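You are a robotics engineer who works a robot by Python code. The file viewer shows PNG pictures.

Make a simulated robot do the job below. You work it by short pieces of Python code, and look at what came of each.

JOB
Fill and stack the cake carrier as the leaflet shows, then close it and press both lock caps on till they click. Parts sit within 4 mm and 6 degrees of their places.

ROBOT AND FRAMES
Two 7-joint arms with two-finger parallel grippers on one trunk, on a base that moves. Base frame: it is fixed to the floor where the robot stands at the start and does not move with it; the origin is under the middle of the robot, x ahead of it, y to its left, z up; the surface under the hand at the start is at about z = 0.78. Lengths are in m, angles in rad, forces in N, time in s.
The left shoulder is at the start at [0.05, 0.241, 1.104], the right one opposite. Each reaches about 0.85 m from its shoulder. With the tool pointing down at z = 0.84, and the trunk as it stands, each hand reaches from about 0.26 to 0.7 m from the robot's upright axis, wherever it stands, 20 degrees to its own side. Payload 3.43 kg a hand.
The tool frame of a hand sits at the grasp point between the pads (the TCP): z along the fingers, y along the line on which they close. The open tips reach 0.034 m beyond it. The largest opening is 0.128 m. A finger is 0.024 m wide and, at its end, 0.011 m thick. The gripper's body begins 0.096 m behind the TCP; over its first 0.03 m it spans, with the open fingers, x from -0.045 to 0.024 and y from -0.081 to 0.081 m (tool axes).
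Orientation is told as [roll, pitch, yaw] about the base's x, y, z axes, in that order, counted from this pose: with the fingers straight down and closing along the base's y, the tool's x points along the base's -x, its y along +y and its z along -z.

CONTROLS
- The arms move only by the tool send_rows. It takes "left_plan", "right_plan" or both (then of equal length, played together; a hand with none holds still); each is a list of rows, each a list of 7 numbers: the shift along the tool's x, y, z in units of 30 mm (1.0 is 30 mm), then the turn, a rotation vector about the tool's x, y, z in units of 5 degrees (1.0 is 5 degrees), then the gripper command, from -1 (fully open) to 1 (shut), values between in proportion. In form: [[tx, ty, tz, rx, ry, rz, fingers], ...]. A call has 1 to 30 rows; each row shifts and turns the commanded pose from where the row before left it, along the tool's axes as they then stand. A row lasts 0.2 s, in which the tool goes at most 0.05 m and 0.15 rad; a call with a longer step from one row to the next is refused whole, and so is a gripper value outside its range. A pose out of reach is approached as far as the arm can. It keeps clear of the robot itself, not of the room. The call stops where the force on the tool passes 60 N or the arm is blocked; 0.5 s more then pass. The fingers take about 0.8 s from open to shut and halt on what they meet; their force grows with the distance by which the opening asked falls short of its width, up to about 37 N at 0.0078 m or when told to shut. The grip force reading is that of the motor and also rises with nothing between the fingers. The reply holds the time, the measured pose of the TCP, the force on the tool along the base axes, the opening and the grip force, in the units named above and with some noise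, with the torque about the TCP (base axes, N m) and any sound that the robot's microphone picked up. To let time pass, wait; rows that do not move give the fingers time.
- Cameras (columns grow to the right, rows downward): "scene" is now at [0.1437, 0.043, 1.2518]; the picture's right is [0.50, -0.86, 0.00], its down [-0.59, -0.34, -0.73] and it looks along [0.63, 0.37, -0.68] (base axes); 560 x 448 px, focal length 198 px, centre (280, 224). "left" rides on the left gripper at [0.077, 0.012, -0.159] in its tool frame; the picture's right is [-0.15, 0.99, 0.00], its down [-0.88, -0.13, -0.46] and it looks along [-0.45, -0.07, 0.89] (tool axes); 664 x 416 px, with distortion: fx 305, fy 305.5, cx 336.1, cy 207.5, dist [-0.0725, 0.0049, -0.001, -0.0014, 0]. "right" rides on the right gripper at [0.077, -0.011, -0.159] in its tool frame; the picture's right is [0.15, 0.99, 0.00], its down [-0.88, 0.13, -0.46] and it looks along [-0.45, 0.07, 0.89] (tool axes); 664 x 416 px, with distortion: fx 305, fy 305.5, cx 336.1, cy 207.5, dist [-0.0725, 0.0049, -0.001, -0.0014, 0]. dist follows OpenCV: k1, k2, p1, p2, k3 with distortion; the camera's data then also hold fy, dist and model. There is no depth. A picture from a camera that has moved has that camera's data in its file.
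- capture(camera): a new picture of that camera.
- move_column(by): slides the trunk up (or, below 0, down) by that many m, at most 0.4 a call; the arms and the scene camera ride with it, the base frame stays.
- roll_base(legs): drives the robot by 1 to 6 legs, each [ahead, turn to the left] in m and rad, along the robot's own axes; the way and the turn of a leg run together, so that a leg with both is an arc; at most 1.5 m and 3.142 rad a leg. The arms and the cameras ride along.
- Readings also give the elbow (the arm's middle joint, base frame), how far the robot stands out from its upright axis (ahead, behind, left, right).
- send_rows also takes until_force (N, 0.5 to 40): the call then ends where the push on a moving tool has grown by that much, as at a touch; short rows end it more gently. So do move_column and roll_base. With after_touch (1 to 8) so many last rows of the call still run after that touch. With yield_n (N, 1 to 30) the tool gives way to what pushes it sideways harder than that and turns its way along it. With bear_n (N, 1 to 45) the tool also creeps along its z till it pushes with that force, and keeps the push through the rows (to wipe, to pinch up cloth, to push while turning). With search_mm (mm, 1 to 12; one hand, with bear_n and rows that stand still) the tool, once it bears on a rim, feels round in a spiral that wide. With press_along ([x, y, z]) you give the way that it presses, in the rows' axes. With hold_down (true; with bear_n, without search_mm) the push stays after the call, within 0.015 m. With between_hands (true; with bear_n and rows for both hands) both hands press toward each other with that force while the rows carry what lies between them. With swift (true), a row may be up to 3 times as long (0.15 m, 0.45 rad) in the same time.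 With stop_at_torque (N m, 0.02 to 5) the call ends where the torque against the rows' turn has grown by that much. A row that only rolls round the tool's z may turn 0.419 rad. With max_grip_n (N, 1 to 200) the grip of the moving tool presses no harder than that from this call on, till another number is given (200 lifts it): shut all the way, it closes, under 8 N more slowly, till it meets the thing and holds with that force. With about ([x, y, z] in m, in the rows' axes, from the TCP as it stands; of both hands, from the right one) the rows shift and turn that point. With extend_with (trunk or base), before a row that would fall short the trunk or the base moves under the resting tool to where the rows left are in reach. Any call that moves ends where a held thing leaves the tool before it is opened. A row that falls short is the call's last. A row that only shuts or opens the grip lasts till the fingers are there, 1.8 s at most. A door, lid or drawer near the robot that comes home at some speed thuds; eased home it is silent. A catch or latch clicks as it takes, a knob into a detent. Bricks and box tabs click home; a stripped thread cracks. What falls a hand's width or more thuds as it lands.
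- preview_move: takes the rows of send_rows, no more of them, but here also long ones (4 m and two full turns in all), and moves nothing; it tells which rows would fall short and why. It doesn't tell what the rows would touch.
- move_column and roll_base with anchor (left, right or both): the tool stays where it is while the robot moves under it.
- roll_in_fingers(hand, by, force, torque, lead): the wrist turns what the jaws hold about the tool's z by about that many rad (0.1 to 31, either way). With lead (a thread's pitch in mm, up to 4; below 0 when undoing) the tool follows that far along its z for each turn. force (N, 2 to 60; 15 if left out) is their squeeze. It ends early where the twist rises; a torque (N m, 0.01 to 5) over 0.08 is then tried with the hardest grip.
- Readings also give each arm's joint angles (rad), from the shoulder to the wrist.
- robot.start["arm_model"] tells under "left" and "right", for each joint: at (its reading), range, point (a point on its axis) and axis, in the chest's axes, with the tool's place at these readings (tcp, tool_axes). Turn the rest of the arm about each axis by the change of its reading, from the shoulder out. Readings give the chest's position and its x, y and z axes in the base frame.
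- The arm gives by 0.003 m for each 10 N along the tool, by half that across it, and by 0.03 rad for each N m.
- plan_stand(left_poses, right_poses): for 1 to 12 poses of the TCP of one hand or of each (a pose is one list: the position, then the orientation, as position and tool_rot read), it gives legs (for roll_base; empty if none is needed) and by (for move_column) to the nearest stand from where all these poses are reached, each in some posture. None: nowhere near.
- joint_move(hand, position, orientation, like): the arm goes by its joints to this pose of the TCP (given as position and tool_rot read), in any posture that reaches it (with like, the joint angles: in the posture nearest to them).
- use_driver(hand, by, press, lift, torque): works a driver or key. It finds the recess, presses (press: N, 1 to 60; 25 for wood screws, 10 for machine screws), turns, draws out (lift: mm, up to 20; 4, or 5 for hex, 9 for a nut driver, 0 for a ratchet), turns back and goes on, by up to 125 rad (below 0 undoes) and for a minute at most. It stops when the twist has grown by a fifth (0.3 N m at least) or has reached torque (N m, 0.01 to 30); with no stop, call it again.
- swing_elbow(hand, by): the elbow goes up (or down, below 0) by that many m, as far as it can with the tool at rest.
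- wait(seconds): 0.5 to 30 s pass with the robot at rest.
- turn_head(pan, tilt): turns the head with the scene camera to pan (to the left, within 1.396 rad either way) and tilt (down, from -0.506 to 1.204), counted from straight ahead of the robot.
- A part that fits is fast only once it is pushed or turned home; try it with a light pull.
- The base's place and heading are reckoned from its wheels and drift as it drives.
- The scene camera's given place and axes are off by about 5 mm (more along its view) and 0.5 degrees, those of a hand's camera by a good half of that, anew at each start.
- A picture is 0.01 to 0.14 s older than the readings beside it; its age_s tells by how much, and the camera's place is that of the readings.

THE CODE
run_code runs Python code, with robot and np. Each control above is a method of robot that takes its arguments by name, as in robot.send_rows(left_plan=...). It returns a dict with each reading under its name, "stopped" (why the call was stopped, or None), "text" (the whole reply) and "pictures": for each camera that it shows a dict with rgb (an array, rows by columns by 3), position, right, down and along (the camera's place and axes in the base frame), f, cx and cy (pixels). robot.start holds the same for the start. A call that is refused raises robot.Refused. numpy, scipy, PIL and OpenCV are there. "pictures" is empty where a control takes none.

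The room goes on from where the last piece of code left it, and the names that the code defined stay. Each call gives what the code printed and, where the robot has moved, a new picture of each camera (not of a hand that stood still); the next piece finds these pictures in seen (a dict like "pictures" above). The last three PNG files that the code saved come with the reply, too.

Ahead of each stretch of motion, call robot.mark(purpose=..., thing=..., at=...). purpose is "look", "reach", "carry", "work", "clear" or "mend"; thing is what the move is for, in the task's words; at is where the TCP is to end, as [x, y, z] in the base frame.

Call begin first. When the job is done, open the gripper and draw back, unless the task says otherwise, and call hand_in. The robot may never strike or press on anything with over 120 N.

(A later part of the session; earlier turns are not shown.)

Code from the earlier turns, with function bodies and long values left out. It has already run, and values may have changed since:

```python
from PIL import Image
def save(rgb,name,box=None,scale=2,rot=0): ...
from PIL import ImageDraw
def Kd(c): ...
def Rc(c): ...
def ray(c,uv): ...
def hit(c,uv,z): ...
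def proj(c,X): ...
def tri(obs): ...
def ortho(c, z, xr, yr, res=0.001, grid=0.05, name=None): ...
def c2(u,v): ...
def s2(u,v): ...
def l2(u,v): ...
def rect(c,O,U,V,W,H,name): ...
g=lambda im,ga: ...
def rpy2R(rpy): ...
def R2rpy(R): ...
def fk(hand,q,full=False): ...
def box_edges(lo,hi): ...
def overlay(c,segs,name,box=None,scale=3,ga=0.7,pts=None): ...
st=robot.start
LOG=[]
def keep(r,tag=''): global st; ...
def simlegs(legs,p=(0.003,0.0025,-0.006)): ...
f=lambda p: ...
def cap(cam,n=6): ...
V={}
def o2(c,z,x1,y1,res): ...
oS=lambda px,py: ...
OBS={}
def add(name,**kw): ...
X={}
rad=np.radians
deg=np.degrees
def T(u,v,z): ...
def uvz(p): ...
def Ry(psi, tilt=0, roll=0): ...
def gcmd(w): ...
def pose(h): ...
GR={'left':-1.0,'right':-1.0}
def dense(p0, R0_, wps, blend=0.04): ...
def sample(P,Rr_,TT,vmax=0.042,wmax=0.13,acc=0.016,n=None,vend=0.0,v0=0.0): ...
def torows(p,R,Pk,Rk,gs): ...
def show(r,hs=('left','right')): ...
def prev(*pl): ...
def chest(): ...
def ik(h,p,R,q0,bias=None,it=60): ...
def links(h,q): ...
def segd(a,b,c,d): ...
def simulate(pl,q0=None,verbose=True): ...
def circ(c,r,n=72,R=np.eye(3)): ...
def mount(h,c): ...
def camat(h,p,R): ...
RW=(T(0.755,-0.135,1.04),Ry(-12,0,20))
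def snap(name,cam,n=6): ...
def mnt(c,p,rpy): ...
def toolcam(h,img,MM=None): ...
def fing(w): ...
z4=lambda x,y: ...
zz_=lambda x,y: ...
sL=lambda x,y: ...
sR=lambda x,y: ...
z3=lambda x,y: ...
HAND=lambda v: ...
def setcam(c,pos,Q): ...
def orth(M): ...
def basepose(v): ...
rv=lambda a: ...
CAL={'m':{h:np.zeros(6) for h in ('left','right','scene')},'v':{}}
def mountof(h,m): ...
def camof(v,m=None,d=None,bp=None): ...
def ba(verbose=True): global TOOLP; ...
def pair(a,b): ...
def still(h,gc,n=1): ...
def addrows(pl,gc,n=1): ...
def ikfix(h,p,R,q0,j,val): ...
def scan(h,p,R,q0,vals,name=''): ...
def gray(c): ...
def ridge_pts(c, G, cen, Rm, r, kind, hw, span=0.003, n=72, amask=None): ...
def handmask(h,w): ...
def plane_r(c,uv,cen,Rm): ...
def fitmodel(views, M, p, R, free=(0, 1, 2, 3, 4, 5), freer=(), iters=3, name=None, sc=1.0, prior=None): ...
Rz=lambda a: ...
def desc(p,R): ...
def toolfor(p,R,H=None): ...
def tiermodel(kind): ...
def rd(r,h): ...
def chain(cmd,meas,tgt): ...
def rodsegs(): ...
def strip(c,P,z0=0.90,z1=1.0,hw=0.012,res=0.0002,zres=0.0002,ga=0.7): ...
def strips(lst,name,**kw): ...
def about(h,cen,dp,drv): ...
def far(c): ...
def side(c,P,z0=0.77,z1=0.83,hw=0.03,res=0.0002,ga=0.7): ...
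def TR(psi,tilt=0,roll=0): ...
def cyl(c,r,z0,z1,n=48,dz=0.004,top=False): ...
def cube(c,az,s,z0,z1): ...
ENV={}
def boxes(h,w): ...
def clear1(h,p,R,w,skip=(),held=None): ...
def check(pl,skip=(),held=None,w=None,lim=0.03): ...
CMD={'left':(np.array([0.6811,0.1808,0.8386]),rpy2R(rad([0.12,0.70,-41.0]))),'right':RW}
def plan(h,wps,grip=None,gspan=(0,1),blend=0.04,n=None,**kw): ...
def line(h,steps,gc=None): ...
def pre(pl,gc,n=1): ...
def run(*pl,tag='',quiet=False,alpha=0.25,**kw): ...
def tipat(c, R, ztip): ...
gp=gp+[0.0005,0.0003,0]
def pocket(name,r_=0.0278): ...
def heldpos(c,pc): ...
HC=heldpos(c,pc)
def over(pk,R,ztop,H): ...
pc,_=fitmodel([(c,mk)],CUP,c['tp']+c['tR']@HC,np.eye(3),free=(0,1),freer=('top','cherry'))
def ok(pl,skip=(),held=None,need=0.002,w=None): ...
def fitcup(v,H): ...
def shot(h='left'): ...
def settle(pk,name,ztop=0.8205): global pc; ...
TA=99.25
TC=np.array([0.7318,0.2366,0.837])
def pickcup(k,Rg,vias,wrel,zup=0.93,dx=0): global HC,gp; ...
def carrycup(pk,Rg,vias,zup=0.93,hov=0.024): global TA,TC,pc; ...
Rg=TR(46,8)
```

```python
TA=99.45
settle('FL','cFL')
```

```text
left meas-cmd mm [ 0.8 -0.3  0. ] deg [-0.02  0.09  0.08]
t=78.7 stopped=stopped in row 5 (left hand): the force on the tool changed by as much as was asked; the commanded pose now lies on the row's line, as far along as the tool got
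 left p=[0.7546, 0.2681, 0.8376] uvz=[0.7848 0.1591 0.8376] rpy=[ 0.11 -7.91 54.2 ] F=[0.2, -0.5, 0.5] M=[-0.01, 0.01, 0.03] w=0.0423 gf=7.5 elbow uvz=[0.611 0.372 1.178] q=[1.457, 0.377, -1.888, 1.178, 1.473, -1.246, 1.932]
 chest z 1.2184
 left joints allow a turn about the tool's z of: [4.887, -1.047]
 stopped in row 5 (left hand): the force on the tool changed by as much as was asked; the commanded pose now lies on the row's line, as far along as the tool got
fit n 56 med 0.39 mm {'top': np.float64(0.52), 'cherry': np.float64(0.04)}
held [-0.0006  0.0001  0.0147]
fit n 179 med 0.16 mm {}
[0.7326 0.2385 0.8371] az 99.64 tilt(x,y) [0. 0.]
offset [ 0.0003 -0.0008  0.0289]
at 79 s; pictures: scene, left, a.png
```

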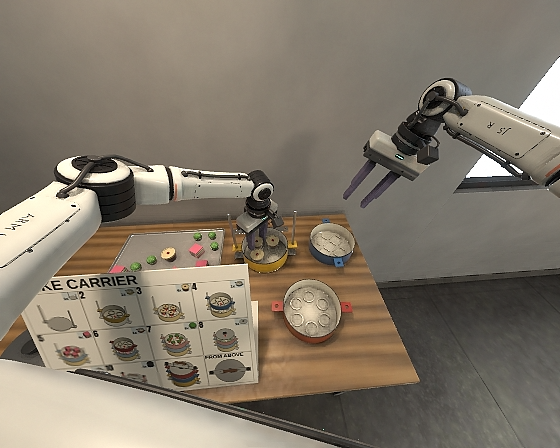

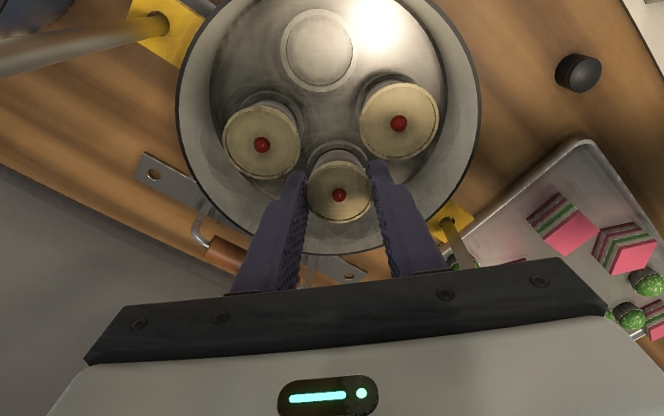

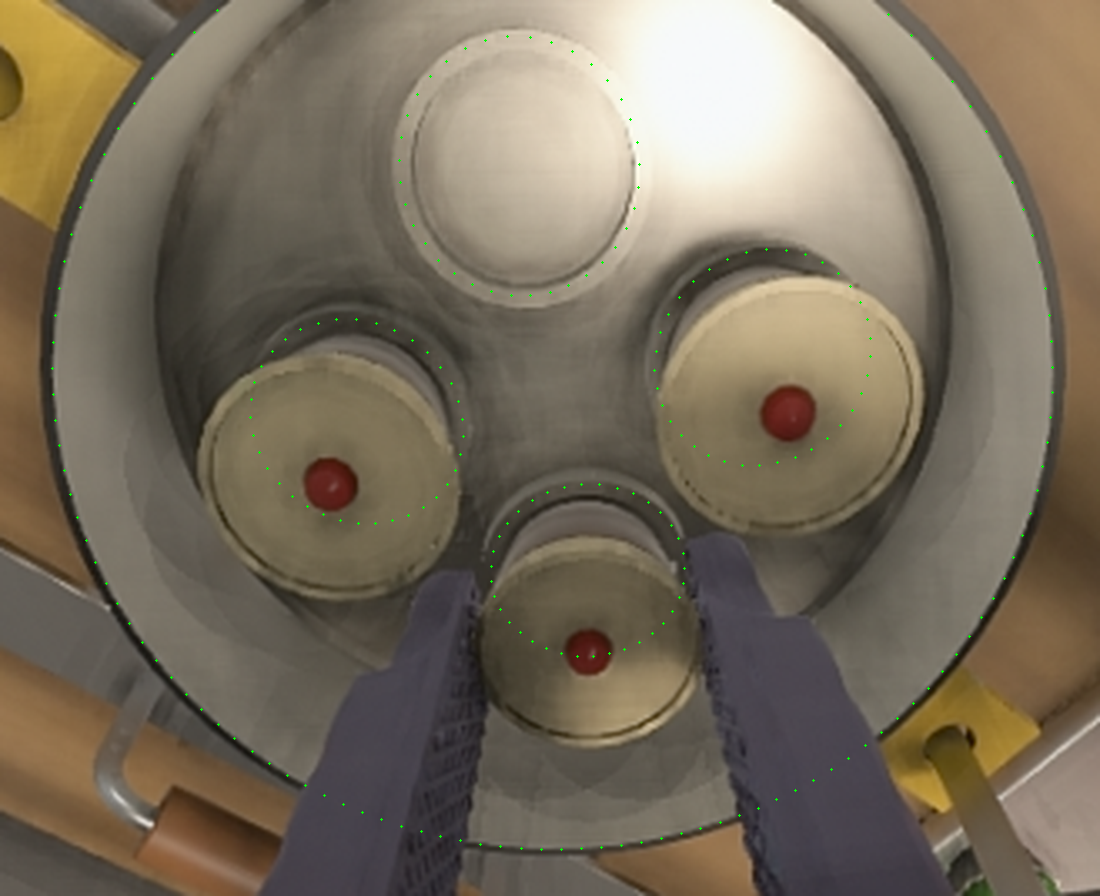

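```python
Rg=TR(45,-9)
pickcup('ch4',Rg,[(T(0.84,0.19,0.95),TR(46,6)),(T(0.825,0.33,0.945),TR(46,-2))],0.0495,zup=0.94,dx=0.0)
carrycup('NR',Rg,[(T(0.675,0.30,0.955),Rg),(T(0.675,0.19,0.955),Rg)],zup=0.945)
```

```text
clear: cFL 0.0025 tip-1@2, g2 0.0053 tip+1@16, cNL 0.0066 tip+1@1, cFR 0.0069 tip-1@1, stack 0.0086 fin+1@1, ch4 0.0093 tip+1@15, rodL 0.0165 body@1, p4 0.0272 tip-1@16, g3 0.0286 tip+1@16 | rows 16
arm-leaflet margin 0.068 q end [ 1.38  1.09 -1.82  1.21  1.79 -1.21  1.11]
left meas-cmd mm [-1.6 -0.4 -0.5] deg [ 0.19 -0.14  0.07]
t=84.5 stopped=None
 left p=[0.6882, 0.5633, 0.8277] uvz=[0.7607 0.4607 0.8277] rpy=[ 0.    8.77 53.17] F=[0.2, 1.0, -0.2] M=[0.0, -0.05, 0.02] w=0.0423 gf=7.2 elbow uvz=[0.526 0.576 1.184] q=[1.391, 1.094, -1.829, 1.225, 1.789, -1.211, 1.126]
 chest z 1.2144
 left joints allow a turn about the tool's z of: [4.014, -1.92]
fit n 62 med 0.16 mm {'top': np.float64(0.06), 'cherry': np.float64(0.24)}
held [-0.0009 -0.      0.015 ]
clear: cNL 0.0107 held@16, cFR 0.0109 held@16, rodR 0.0162 body@16, stack 0.0173 held@15, g2 0.0206 held@1 | rows 17
arm-leaflet margin 0.070 q end [ 1.45  0.41 -1.78  1.23  1.71 -1.25  1.84]
left meas-cmd mm [1.2 1.2 0.6] deg [ 0.19 -0.14  0.07]
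t=88.4 stopped=None
 left p=[0.7117, 0.2092, 0.8601] uvz=[0.7341 0.1068 0.8601] rpy=[ 0.    8.77 53.17] F=[0.4, 0.8, -0.7] M=[0.0, 0.01, -0.02] w=0.0423 gf=7.4 elbow uvz=[0.613 0.378 1.18 ] q=[1.44, 0.398, -1.785, 1.215, 1.703, -1.237, 1.84]
 chest z 1.2209
 left joints allow a turn about the tool's z of: [4.712, -1.222]
fit n 57 med 0.05 mm {'top': np.float64(0.39), 'cherry': np.float64(0.27)}
held [-0.0011 -0.      0.015 ]
fit n 112 med 0.08 mm {}
[0.7322 0.2382 0.8374] az 100.27 tilt(x,y) [0. 0.]
offset [-0.002  -0.0012 -0.0513]
at 88 s; pictures: scene, left, a.png
```

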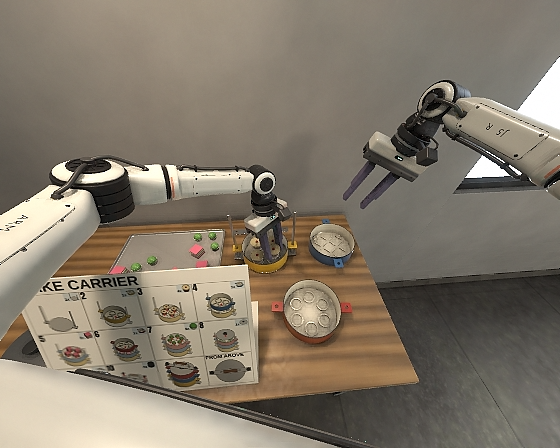

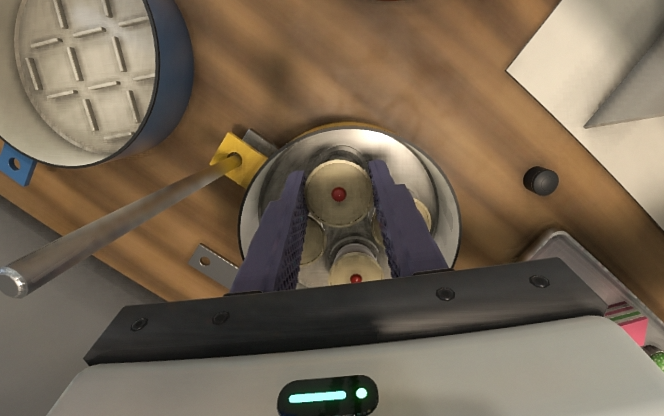

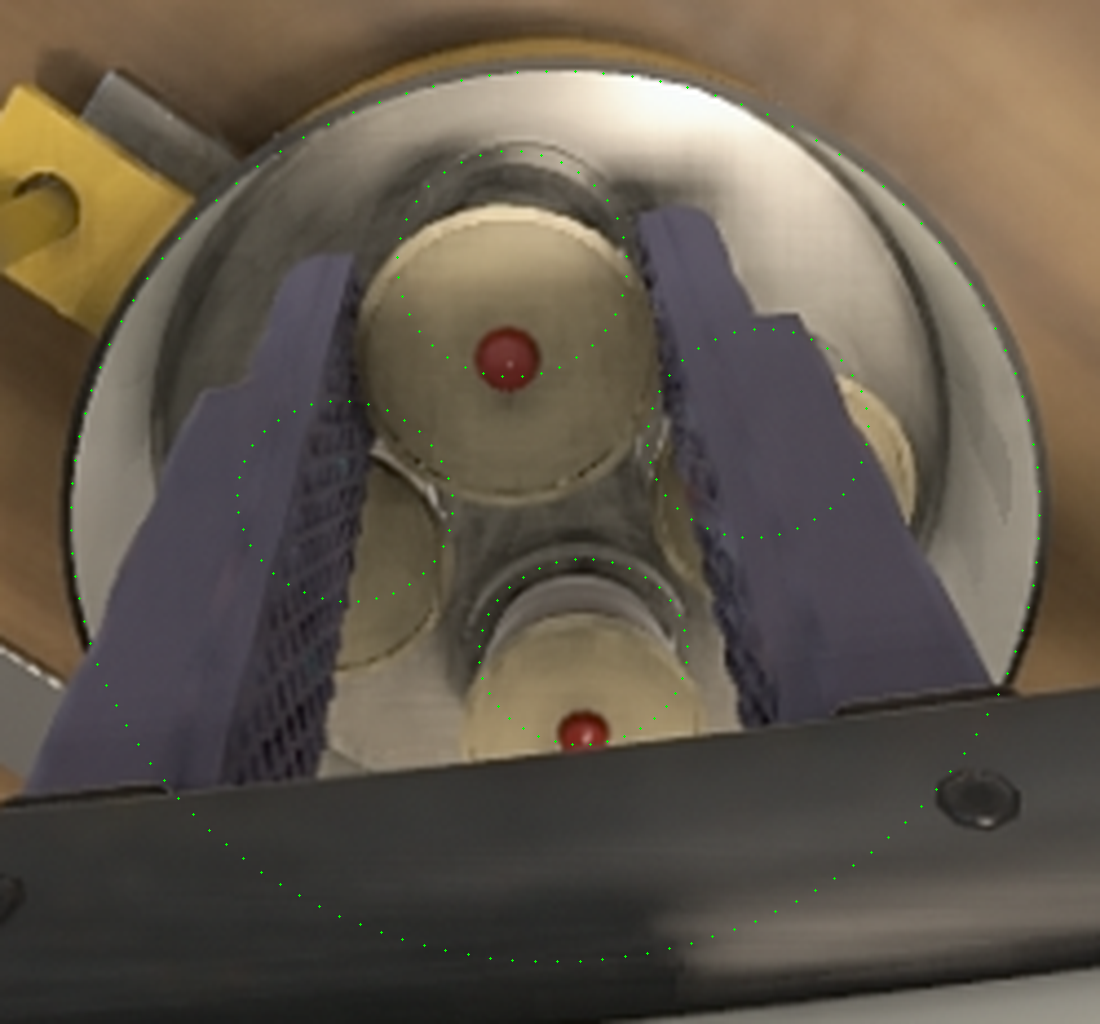

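```python
TA=99.3
settle('NR','cNR')
```

```text
left meas-cmd mm [-0.1  1.2  0. ] deg [ 0.14 -0.11  0.05]
t=90.4 stopped=stopped in row 6 (left hand): the force on the tool changed by as much as was asked; the commanded pose now lies on the row's line, as far along as the tool got
 left p=[0.7093, 0.2084, 0.8361] uvz=[0.7316 0.1064 0.8361] rpy=[ 0.    8.77 53.17] F=[-0.4, 0.1, 0.1] M=[0.0, -0.03, -0.01] w=0.0423 gf=7.2 elbow uvz=[0.608 0.374 1.162] q=[1.395, 0.38, -1.789, 1.183, 1.679, -1.204, 1.829]
 chest z 1.2209
 left joints allow a turn about the tool's z of: [4.712, -1.222]
 stopped in row 6 (left hand): the force on the tool changed by as much as was asked; the commanded pose now lies on the row's line, as far along as the tool got
fit n 61 med 0.09 mm {'top': np.float64(0.78), 'cherry': np.float64(-0.09)}
held [-0.0016 -0.0001  0.0149]
fit n 107 med 0.06 mm {}
[0.7317 0.2383 0.8371] az 99.90 tilt(x,y) [0. 0.]
offset [0.0001 0.0006 0.0278]
at 90 s; pictures: scene, left, a.png
```

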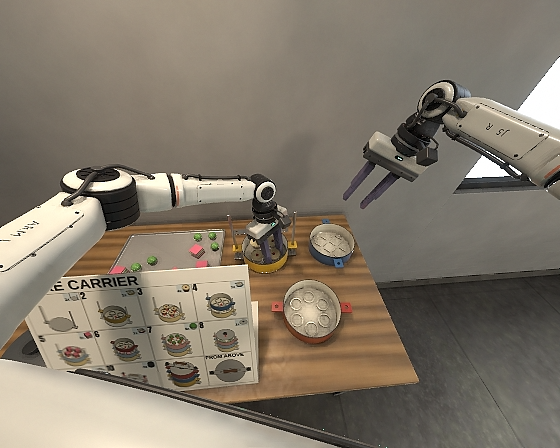

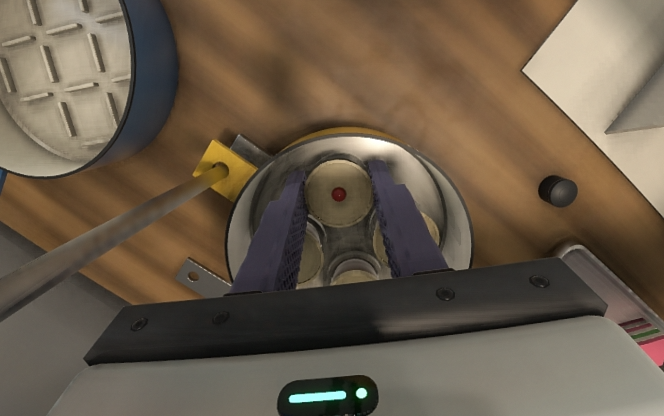

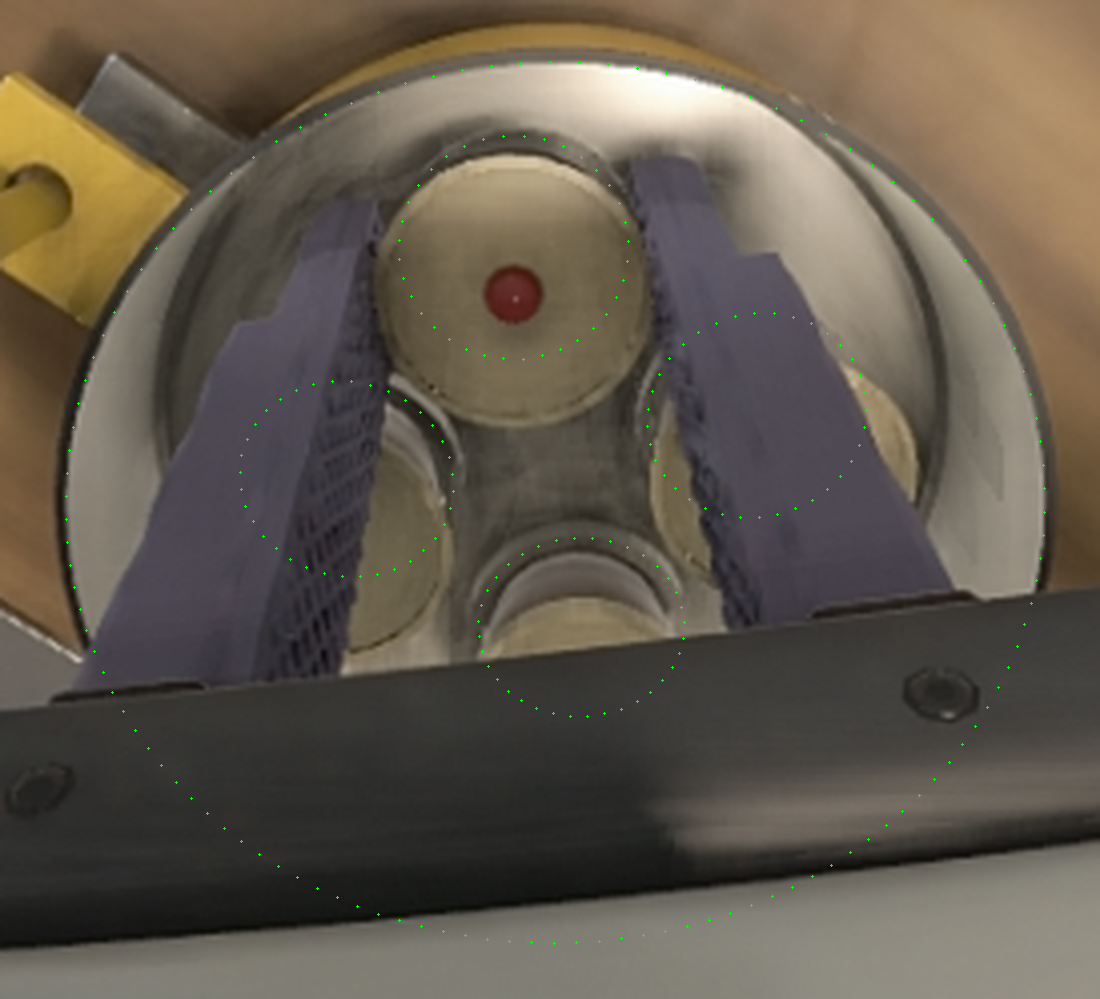

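```python
LW=(T(0.765,0.44,1.025),TR(-5,0,-26))
def camat2(h,p,R):
    t,M=mountof(h,CAL['m'][h]); return setcam(V['L4'],p+R@t,R@M)
print(proj(camat2('left',*LW),[X['rodL'],X['rodR'],TC,X['p3'],X['p4'],X['p1'],X['p2']]).round(0))
BC=(X['blN']+X['blF'])/2; BC[2]=0.8297; BA_=7.26
ab=rad(BA_+250); bg=BC+0.0765*np.array([np.cos(ab),np.sin(ab),0]); bg[2]=0.831; Rb=Ry(BA_+250-270)
p0,Rn=CMD['left']; GR['left']=gcmd(0.0495)
pL=plan('left',[(np.r_[p0[:2],0.96],Rn),(T(0.68,0.19,1.03),TR(40,-5)),(T(0.72,0.33,1.05),TR(15,0,-12)),LW],grip=gcmd(0.052),blend=[0.04,0.06,0.06],acc=0.014)
pL=pre(pL,gcmd(0.0495)); ok(pL)
pR=plan('right',[(bg+[0,0,0.09],Rb),(bg,Rb)],grip=gcmd(0.028),gspan=(0.5,2),blend=0.05,acc=0.012,n=len(pL['rows'])); ok(pR)
print(uvz(bg))
```

```text
[[179. 176.]
 [ 99. 184.]
 [216. 144.]
 [332.  81.]
 [365. 132.]
 [589.  26.]
 [390.  44.]]
clear: cNR 0.0024 tip-1@1, cNL 0.0053 tip+1@1, cFR 0.0063 tip-1@1, stack 0.0104 fin+1@2, rodR 0.0149 body@3 | rows 17
arm-leaflet margin 0.064 q end [ 1.65  1.3  -1.62  1.33  2.03 -1.5   0.21]
clear: blue 0.0121 fin+1@17 | rows 17
arm-leaflet margin 0.313 q end [ 1.34  0.15 -1.7   0.6  -1.57  1.29 -2.58]
[ 0.74648131 -0.17484105  0.831     ]
at 90 s; pictures: scene
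```

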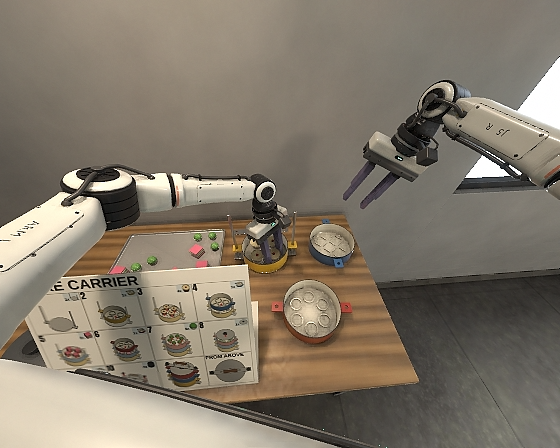

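```python
rs=[r for t,r in LOG[5:] if 'right_position' in r]
pm=np.mean([r['right_position'] for r in rs[-8:]],0); rm=np.mean([r['right_tool_rot'] for r in rs[-8:]],0); print(pm,deg(rm),RW[0])
CMD['right']=(0.75*pm+0.25*RW[0],rpy2R(rm))
pR=plan('right',[(bg+[0,0,0.09],Rb),(bg,Rb)],grip=gcmd(0.028),gspan=(0.5,2),blend=0.05,acc=0.012,n=len(pL['rows']))
robot.mark(purpose='reach',thing='blue tier',at=[float(x) for x in bg])
r=run(pL,pR,tag='reachB')
vR=shot('right'); vL=shot('left'); print(vR,vL)
c=camof(vR); print(c['tp'],deg(R2rpy(c['tR'])))
p,R=fitmodel([(c,handmask('right',V[vR]['w']))],tiermodel('b'),BC,Rz(BA_),free=(0,1,2,5),name='a.png'); print(desc(p,R),BC)
print('wall offset in tool',c['tR'].T@(p-c['tp']))
c=camof(vL)
p,R=fitmodel([(c,handmask('left',V[vL]['w']))],tiermodel('b'),TC,Rz(TA),free=(0,1,5)); print(desc(p,R))
TC=p
overlay(c,rodsegs(),'b.png',(80,80,300,230),6,0.8,pts=np.vstack([circ(np.r_[pocket(k)[:2],0.8205],0.0215,30) for k in ('FL','FR','NL','NR')]+[circ(p,0.0759)]))
```

```text
[ 0.7680625 -0.027825   1.0407125] [ 19.99622705  -0.22918312 -12.07508553] [ 0.76648953 -0.02727276  1.04      ]
left meas-cmd mm [ 1.8 -0.6  0.3] deg [-0.08  0.23  0.11]
right meas-cmd mm [ 0.1 -0.8 -0.5] deg [ 0.03 -0.12 -0.09]
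t=94.5 stopped=None
 left p=[0.6972, 0.5428, 1.0253] uvz=[0.7667 0.4391 1.0253] rpy=[-26.07   0.23   3.21] F=[-0.1, 0.0, -0.5] M=[-0.01, 0.0, -0.01] w=0.0515 gf=0.1 elbow uvz=[0.485 0.614 1.221] q=[1.627, 1.286, -1.588, 1.314, 2.023, -1.517, 0.209]
 right p=[0.7638, -0.0687, 0.8305] uvz=[ 0.7465 -0.1756  0.8305] rpy=[  0.06  -0.11 -12.83] F=[0.3, -0.1, 1.2] M=[0.0, -0.02, 0.03] w=0.0277 gf=0.1 elbow uvz=[ 0.457 -0.214  1.144] q=[1.342, 0.155, -1.689, 0.613, -1.574, 1.295, -2.574]
 chest z 1.2193
 left joints allow a turn about the tool's z of: [3.142, -2.793]
 right joints allow a turn about the tool's z of: [5.585, -0.349]
R25 L26
[ 0.76324106 -0.06820719  0.83029683] [  0.06255293  -0.08733435 -12.82986627]
fit n 110 med 0.05 mm {}
[0.7809 0.0063 0.8294] az 7.18 tilt(x,y) [0. 0.] [0.78053981 0.0067     0.8297    ]
wall offset in tool [-0.00066354  0.07656788  0.00094323]
fit n 132 med 0.37 mm {}
[0.7332 0.2343 0.8374] az 98.86 tilt(x,y) [0. 0.]
at 95 s; pictures: scene, right, left, a.png, b.png
```

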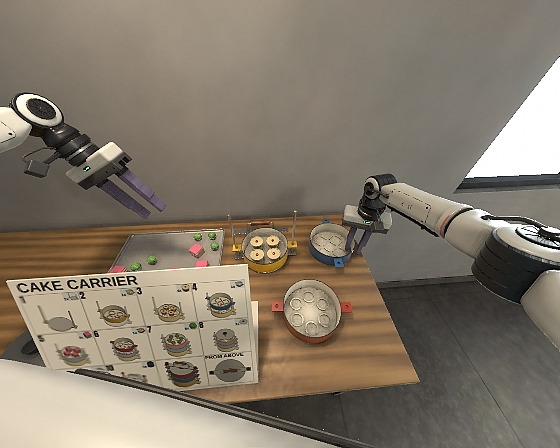

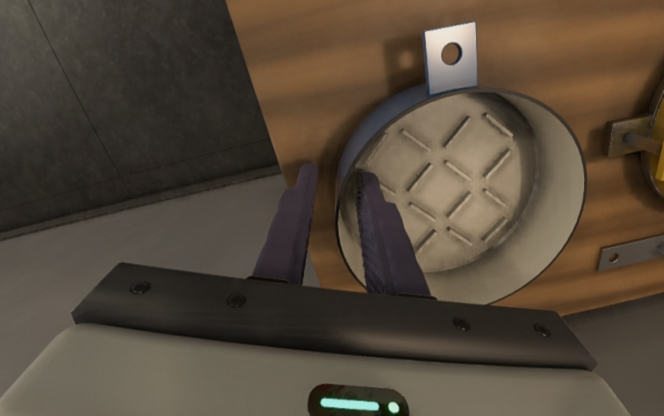

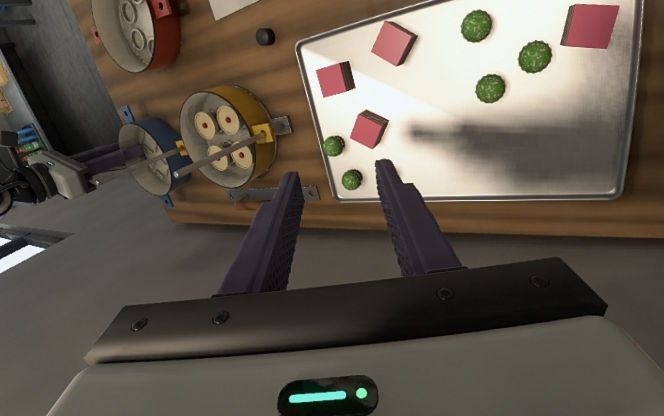

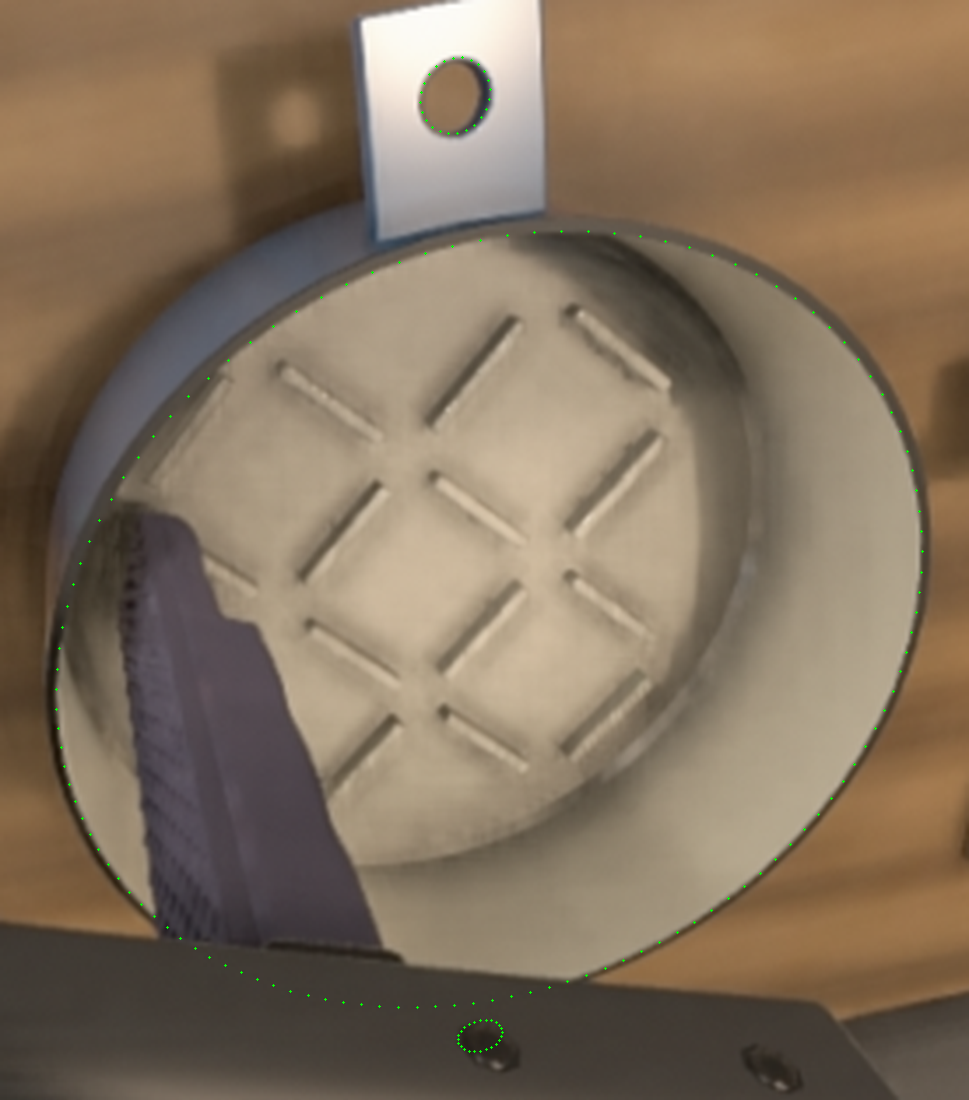

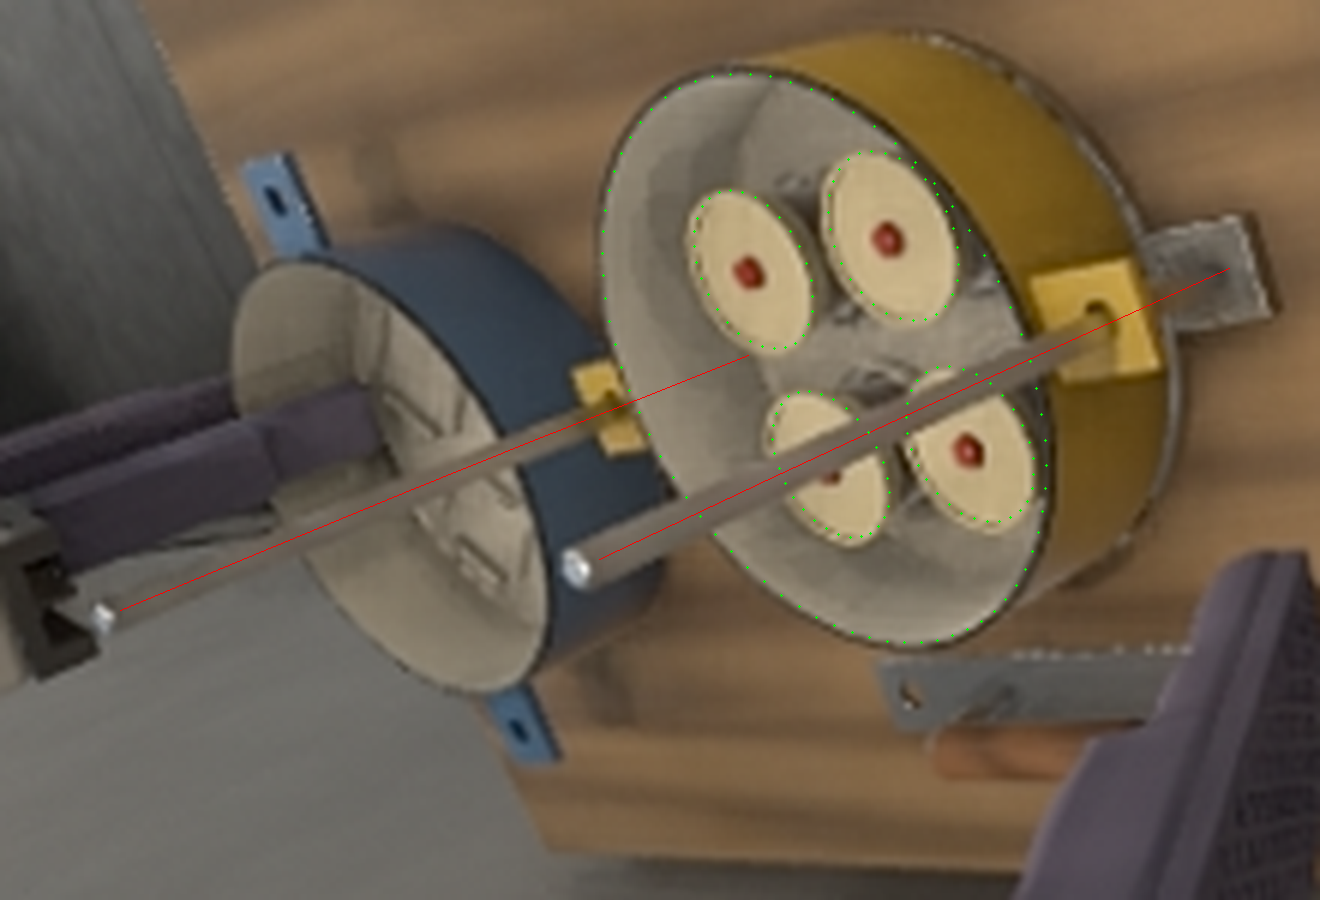

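```python
def crops(lst,name,half=14,sc=9,cols=6,ga=0.75):
    W=2*half*sc; o=Image.new('RGB',(cols*(W+4),((len(lst)-1)//cols+1)*(W+4))); info=[]
    for i,(v,k) in enumerate(lst):
        P_=X[k] if isinstance(k,str) else k
        u=proj(camof(v),P_)[0]; x0,y0=int(round(u[0]))-half,int(round(u[1]))-half
        im=Image.fromarray(g(V[v]['rgb'],ga)).crop((x0,y0,x0+2*half,y0+2*half)).resize((W,W),Image.LANCZOS); d=ImageDraw.Draw(im)
        a=(u+0.5-[x0,y0])*sc; d.ellipse([a[0]-2,a[1]-2,a[0]+2,a[1]+2],fill=(0,255,0)); d.text((2,2),'%d %s %s'%(i,v,k if isinstance(k,str) else ''),fill=(255,255,0))
        ox,oy=(i%cols)*(W+4),(i//cols)*(W+4); o.paste(im,(ox,oy)); info.append((v,k,x0,y0,ox,oy,sc))
    o.save(name); return info
def put(info,i,x,y):
    v,k,x0,y0,ox,oy,sc=info[i]; add(k,**{v:(x0+(x-ox+.5)/sc-.5,y0+(y-oy+.5)/sc-.5)})
I1=crops([('L17','rodL'),('L23','rodR'),('L10','rodL')],'a.png',half=36,sc=6,cols=3)
I2=crops([('L26','rodL'),('L26','rodR'),('R4','rodL'),('R4','rodR'),('R12','rodL'),('R12','rodR'),('R10','rodR'),('R11','rodR'),('R3','rodL'),('R3','rodR'),
 ('L26','blN'),('L26','blF'),('L26','barL'),('L26','barR'),('L7','reL'),('L7','reR'),('L7','blN'),('L10','reL')],'b.png')
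I3=crops([('L10','reR'),('L10','blN'),('L11','reL'),('L11','reR'),('L11','barL'),('L14','barL'),('L17','barL'),('L17','reL'),('L20','barL'),('L20','barR'),('L23','blF'),('L23','barR'),('R25','blN'),('R25','barR'),('R12','barL'),('R12','barR'),('R12','blN'),('R12','blF')],'c.png')
```

```text
at 95 s; pictures: a.png, b.png, c.png
```

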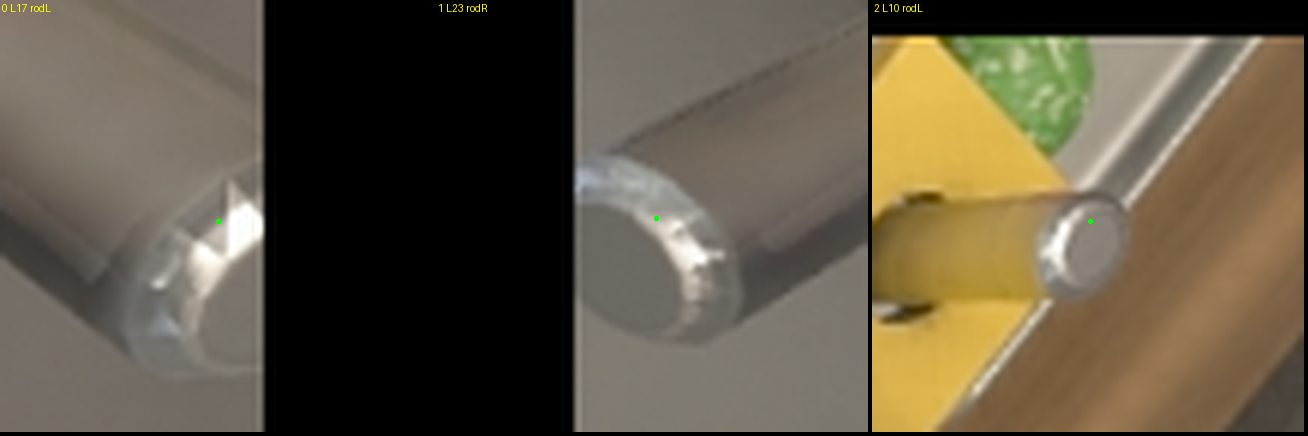

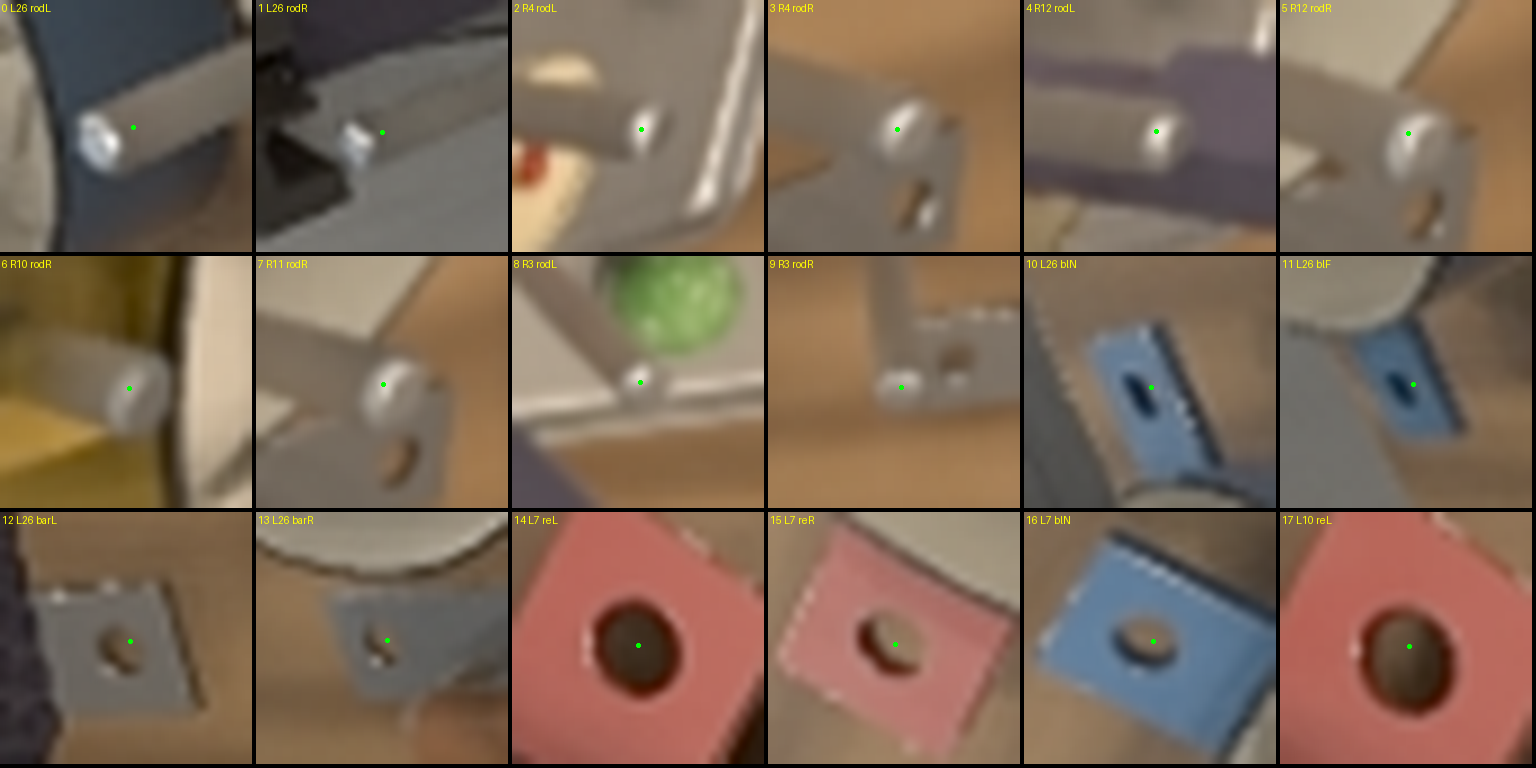

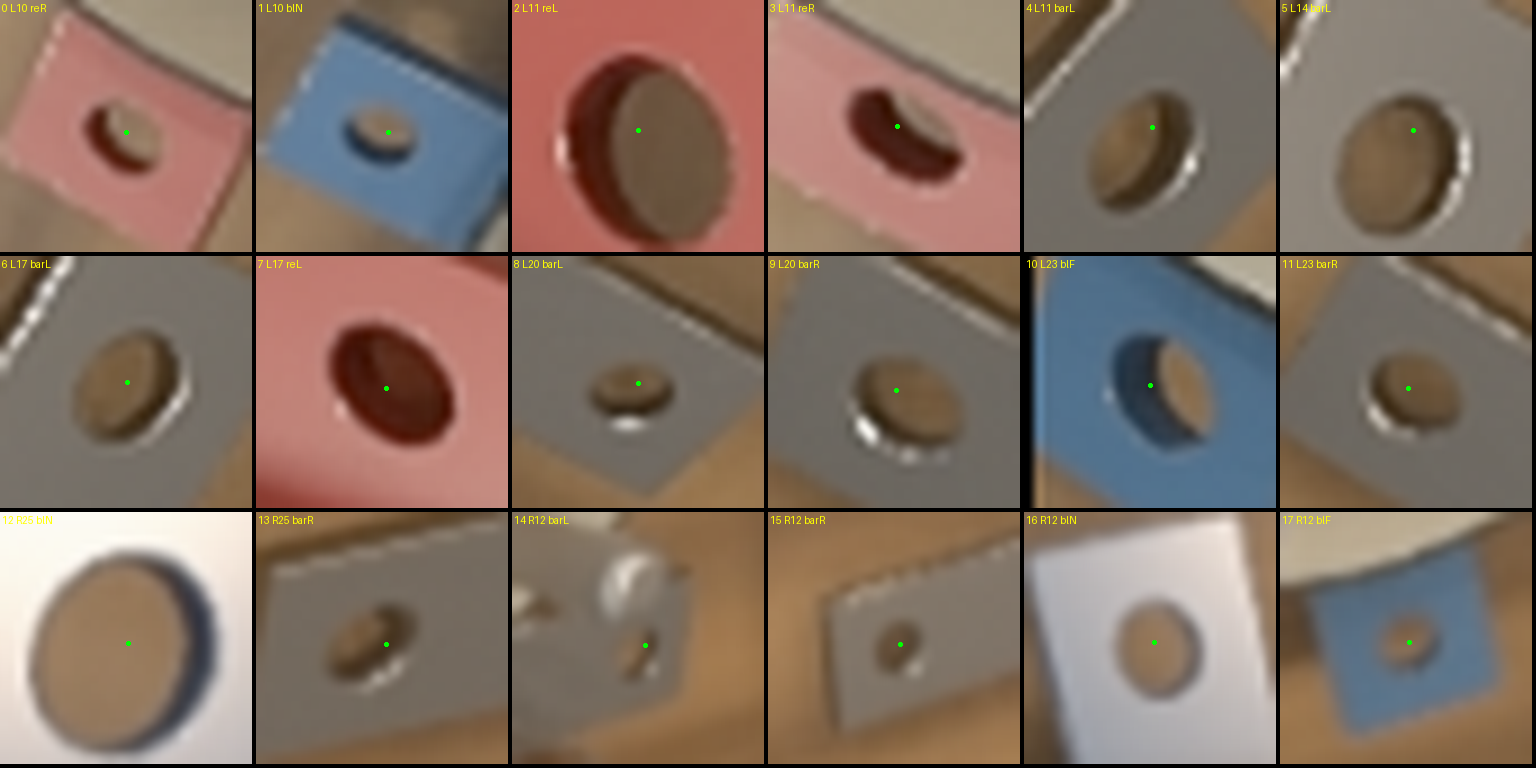

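```python
for i,xy in enumerate([(258,302),(617,271),(1091,243)]): put(I1,i,*xy)
for i,xy in enumerate([(95,144),(353,144),(656,132),(912,133),(1175,137),(1426,148),(148,397),(403,396),(646,390),(902,393),(1140,395),(1402,389),(122,650),(381,648),(638,648),(890,643),(1145,642),(1408,659)]): put(I2,i,*xy)
for i,xy in enumerate([(123,137),(381,134),(651,151),(906,137),(1142,152),(1398,165),(127,386),(392,385),(631,392),(910,402),(1163,392),(1416,393),(123,652),(372,644),(638,653),(899,647),(1159,649),(1409,644)]): put(I3,i,*xy)
for k in ('rodL','rodR'): OBS[k].pop('S3',None)
Xold={k:v.copy() for k,v in X.items()}; CALold={'m':{k:v.copy() for k,v in CAL['m'].items()},'v':dict(CAL['v'])}
import time; t0=time.time(); nm=ba(); print(time.time()-t0)
for k in nm: print(k,X[k].round(4),((X[k]-Xold[k])*1000).round(1))
for a,b in [('yeL','yeR'),('reL','reR'),('blF','blN'),('rodL','rodR'),('barL','barR')]: pair(a,b)
```

```text
{'L10': 0.29, 'prL10': 0.4, 'L11': 0.27, 'prL11': 0.46, 'L14': 0.36, 'prL14': 0.65, 'L17': 0.31, 'prL17': 0.51, 'L20': 0.45, 'prL20': 0.36, 'L23': 0.27, 'prL23': 0.52, 'L26': 0.33, 'prL26': 0.69, 'L3': 0.29, 'prL3': 0.37, 'L4': 0.44, 'prL4': 0.22, 'L7': 0.36, 'prL7': 0.32, 'R10': 0.1, 'prR10': 0.06, 'R11': 0.12, 'prR11': 0.07, 'R12': 0.31, 'prR12': 0.2, 'R25': 0.06, 'prR25': 0.1, 'R3': 0.31, 'prR3': 0.62, 'R4': 0.49, 'prR4': 0.36, 'S3': 0.35, 'prS3': 0.09, 'scrleft': 0.27, 'tipleft': 0.59, 'mleft': 0.96, 'scrright': 0.54, 'tipright': 0.71, 'mright': 0.9, 'ms': 0.6, 'tp': 0.45, 'e': 0.18}
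left [ 3.4 -1.3 -2.3] [-0.05 -0.21 -0.08]
right [ 3.8 -1.8 -1.2] [ 0.07 -0.05  0.03]
scene [ 2.7  0.6 -2.7] [-0.31  0.37 -0.09]
L10 [0.  0.5 0.2] [ 0.01 -0.    0.01]
L11 [-0.6  0.1 -0.2] [-0.    0.01 -0.  ]
L14 [0.  0.9 0.3] [ 0.02 -0.    0.01]
L17 [ 0.1 -0.6  0.1] [-0.04  0.01 -0.01]
L20 [-0.1 -0.5  0.1] [-0.02 -0.    0.01]
L23 [-0.2 -0.7  0.2] [ 0.01 -0.03 -0.  ]
L26 [-0.3  0.4 -0.6] [ 0.07  0.03 -0.03]
L3 [ 0.2 -0.3  0. ] [-0.03 -0.03 -0.03]
L4 [-0.2  0.1 -0.1] [-0.01  0.01 -0.01]
L7 [ 0.3 -0.  -0.1] [ 0.01 -0.01  0.04]
R10 [ 0.1 -0.   0. ] [ 0. -0. -0.]
R11 [-0.  -0.1 -0.1] [-0.  0.  0.]
R12 [-0.2 -0.   0.1] [0.02 0.01 0.01]
R25 [0.1 0.  0.1] [ 0.01 -0.    0.  ]
R3 [ 0.6  0.2 -0.5] [-0.01 -0.03 -0.03]
R4 [ 0.2 -0.   0.4] [ 0.03  0.   -0.02]
S3 [-0.  -0.1  0. ] [-0.01  0.01 -0.01]
tool [ 0.0216  0.0544  0.0298 -0.1035  0.0114  0.0332  0.0006]
18.934294939041138
ch1 [0.7047 0.7031 0.8142] [0.  0.7 1.2]
ch2 [0.7579 0.6219 0.8142] [0.1 0.6 1.2]
ch3 [0.7669 0.5511 0.8142] [0.1 0.5 1.2]
ch4 [0.6876 0.5613 0.8142] [-0.1  0.5  1.2]
p1 [0.6125 0.6916 0.8117] [-0.2  0.6  1.1]
p2 [0.6177 0.5119 0.8123] [-0.2  0.4  1.2]
p3 [0.6532 0.4371 0.8104] [-0.1  0.3  1.2]
p4 [0.7153 0.477  0.8118] [-0.1  0.4  1.2]
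g1 [0.6374 0.6529 0.8002] [-0.1  0.6  1.1]
g2 [0.6676 0.6158 0.8001] [-0.1  0.5  1.2]
g3 [0.608  0.5963 0.8009] [-0.2  0.5  1.1]
g4 [0.7804 0.4992 0.8   ] [0.1 0.4 1.3]
g5 [0.7908 0.4468 0.7987] [0.1 0.4 1.3]
g6 [0.7421 0.4223 0.7994] [-0.   0.3  1.3]
yeL [0.631  0.9947 0.8236] [-0.5  0.8  1.4]
yeR [0.6604 0.8069 0.8236] [-0.3  0.9  1.4]
reL [0.535  0.1817 0.8236] [-0.1  0.2  1.4]
reR [ 0.5463 -0.0081  0.8237] [-0.2  0.3  1.4]
blN [ 0.6858 -0.0053  0.8236] [-0.4  0.   1.4]
blF [0.8744 0.0186 0.8235] [-0.5 -0.2  1.4]
rodL [0.7174 0.3319 0.9822] [-0.6 -0.7  4.2]
rodR [0.7465 0.1442 0.9822] [-0.4 -0.5  4.2]
rodLb [0.7174 0.332  0.7853] [-0.6 -0.7  2.2]
rodRb [0.7465 0.1442 0.7853] [-0.4 -0.5  2.2]
barL [0.8301 0.3643 0.7829] [0.8 0.1 0.6]
barR [0.8594 0.1765 0.7829] [0.2 0.1 0.6]
cap1 [0.5943 0.3295 0.7865] [-0.2  0.2  1.2]
lfTR [0.5222 0.2335 1.0435] [-0.5  0.   1.4]
lfb1 [0.5613 0.24   0.7827] [-0.2  0.2  1.2]
lfb2 [0.4973 0.6541 0.7816] [-0.3  0.5  1.1]
yr1 [0.669  0.9326 0.7869] [-0.4  0.9  1.5]
yr2 [0.6776 0.8777 0.787 ] [-0.3  0.8  1.5]
yr3 [0.6138 0.9241 0.7869] [-0.4  0.8  1.5]
yr4 [0.6227 0.869  0.7869] [-0.4  0.8  1.5]
yc [0.6457 0.9008 0.8311] [-0.4  0.8  1.4]
cap2 [0.5158 0.7821 0.7889] [-0.4  0.6  1.2]
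yeL yeR mid [0.6457 0.9008 0.8236] len 0.1901 az 98.88
reL reR mid [0.5406 0.0868 0.8236] len 0.1901 az 93.4
blF blN mid [0.7801 0.0066 0.8236] len 0.1901 az 7.21
rodL rodR mid [0.7319 0.2381 0.9822] len 0.19 az 98.83
barL barR mid [0.8447 0.2704 0.7829] len 0.1901 az 98.87
at 95 s; pictures: none, as the robot has not moved
```

```python
FC=(X['rodL']+X['rodR'])/2; FA=98.83; ZR=0.9822
ENV['rodL']=cyl(X['rodL'],0.004,0.785,ZR,8); ENV['rodR']=cyl(X['rodR'],0.004,0.785,ZR,8)
ENV['stack']=np.vstack([cyl(FC,r_,0.785,0.8385,120) for r_ in (0.0759,0.078)])
r=run(addrows(dict(h='right',rows=[],P=[CMD['right'][0]],R=[CMD['right'][1]],g=1.0),1.0,2),tag='graspB',max_grip_n=200)
vR=shot('right'); c=camof(vR); BC=np.r_[((X['blN']+X['blF'])/2)[:2],0.8311]
mk=handmask('right',0.002)
p,R=fitmodel([(c,mk)],tiermodel('b'),BC,Rz(7.21),free=(0,1,2,5),name='a.png'); print(desc(p,R))
p6,R6=fitmodel([(c,mk)],tiermodel('b'),BC,Rz(7.21)); print('6dof',desc(p6,R6))
HOLD=(c['tR'].T@(p-c['tp']),c['tR'].T@R); print(HOLD[0])
pt,Rt=toolfor(np.r_[FC[:2],ZR+0.0075+0.004+0.008],Rz(FA-180)); print(uvz(pt),deg(R2rpy(Rt)))
del ENV['blue']
p0,Rn=CMD['right']
mid=toolfor(np.r_[BC[:2],1.02]+T(-0.01,0.01,0),Rz(-30))
top=toolfor(np.r_[FC[:2],1.072]-T(0,0.08,0),Rz(FA-180+12))
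pR=plan('right',[(np.r_[p0[:2],0.90],Rn),mid,top,(np.r_[pt[:2],1.072],Rt),(pt,Rt)],blend=[0.035,0.06,0.04,0.03],vmax=0.038,acc=0.012)
for p_,R_ in zip(pR['P'],pR['R']): print(uvz(p_+R_@HOLD[0]).round(3),round(deg(R2rpy(R_))[2]),end=' | ')
print(); check(pR,held=(HOLD[0],0.078,0.054,0.0)); check(pR,held=(HOLD[0],0.11,0.012,-0.007)); simulate(pR); prev(pR)
```

```text
right meas-cmd mm [-0.  -0.5 -0.4] deg [-0.03 -0.08 -0.07]
t=95.3 stopped=None
 right p=[0.7637, -0.0686, 0.8305] uvz=[ 0.7464 -0.1755  0.8305] rpy=[  0.    -0.11 -12.83] F=[0.7, -0.2, 0.3] M=[-0.01, 0.13, 0.0] w=0.0021 gf=37.2 elbow uvz=[ 0.457 -0.214  1.144] q=[1.344, 0.155, -1.691, 0.613, -1.576, 1.297, -2.574]
 chest z 1.2193
 left_mean force: [-0.04, -0.02, 0.07]
 right_mean force: [0.04, 0.22, -0.08]
 right joints allow a turn about the tool's z of: [5.585, -0.349]
fit n 90 med 0.05 mm {}
[0.7796 0.0049 0.8311] az 7.18 tilt(x,y) [0. 0.]
fit n 90 med 0.04 mm {}
6dof [0.7797 0.0049 0.8309] az 7.16 tilt(x,y) [-0.01 -0.2 ]
[ 0.00017872  0.07485274 -0.00087308]
[0.68747394 0.15709891 1.00084985] [-1.73275899e-02 -9.36983805e-02 -1.01178695e+02]
[ 0.773 -0.105  0.838] -13 | [ 0.773 -0.105  0.856] -13 | [ 0.772 -0.104  0.885] -13 | [ 0.771 -0.101  0.913] -16 | [ 0.772 -0.099  0.935] -23 | [ 0.771 -0.096  0.958] -31 | [ 0.769 -0.094  0.981] -38 | [ 0.767 -0.087  1.002] -45 | [ 0.766 -0.075  1.019] -52 | [ 0.765 -0.056  1.033] -60 | [ 0.765 -0.029  1.043] -67 | [ 0.764 -0.003  1.052] -74 | [0.762 0.024 1.062] -81 | [0.76  0.045 1.068] -89 | [0.759 0.076 1.072] -93 | [0.759 0.107 1.073] -97 | [0.758 0.131 1.055] -101 | [0.758 0.133 1.026] -101 | [0.758 0.133 1.008] -101 | [0.758 0.133 1.002] -101 | 
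clear: rodR 0.0015 held@11, rodL 0.0130 held@18 | rows 20
clear: rodR 0.0075 held@20, rodL 0.0075 held@20 | rows 20
right sim q [ 1.66 -0.35 -1.66  0.81 -1.43  1.54 -0.35] elbow [ 0.482 -0.062  1.242] min axis-leaflet 0.218 err 0.0000
20 rows: right hand would fall short: row 17 (row 17: the arm would meet the robot's body; short by 0.011 m and 0.017 rad; no clear posture reaches the last pose from here; it does with the base 0.1 m ahead and 0.0 to the left; it does with the tool turned by [0.262, -0.052, 0.0] rad about the base axes; with extend_with the robot looks for a place from which the rows are in reach)
at 95 s; pictures: scene, right, a.png
```

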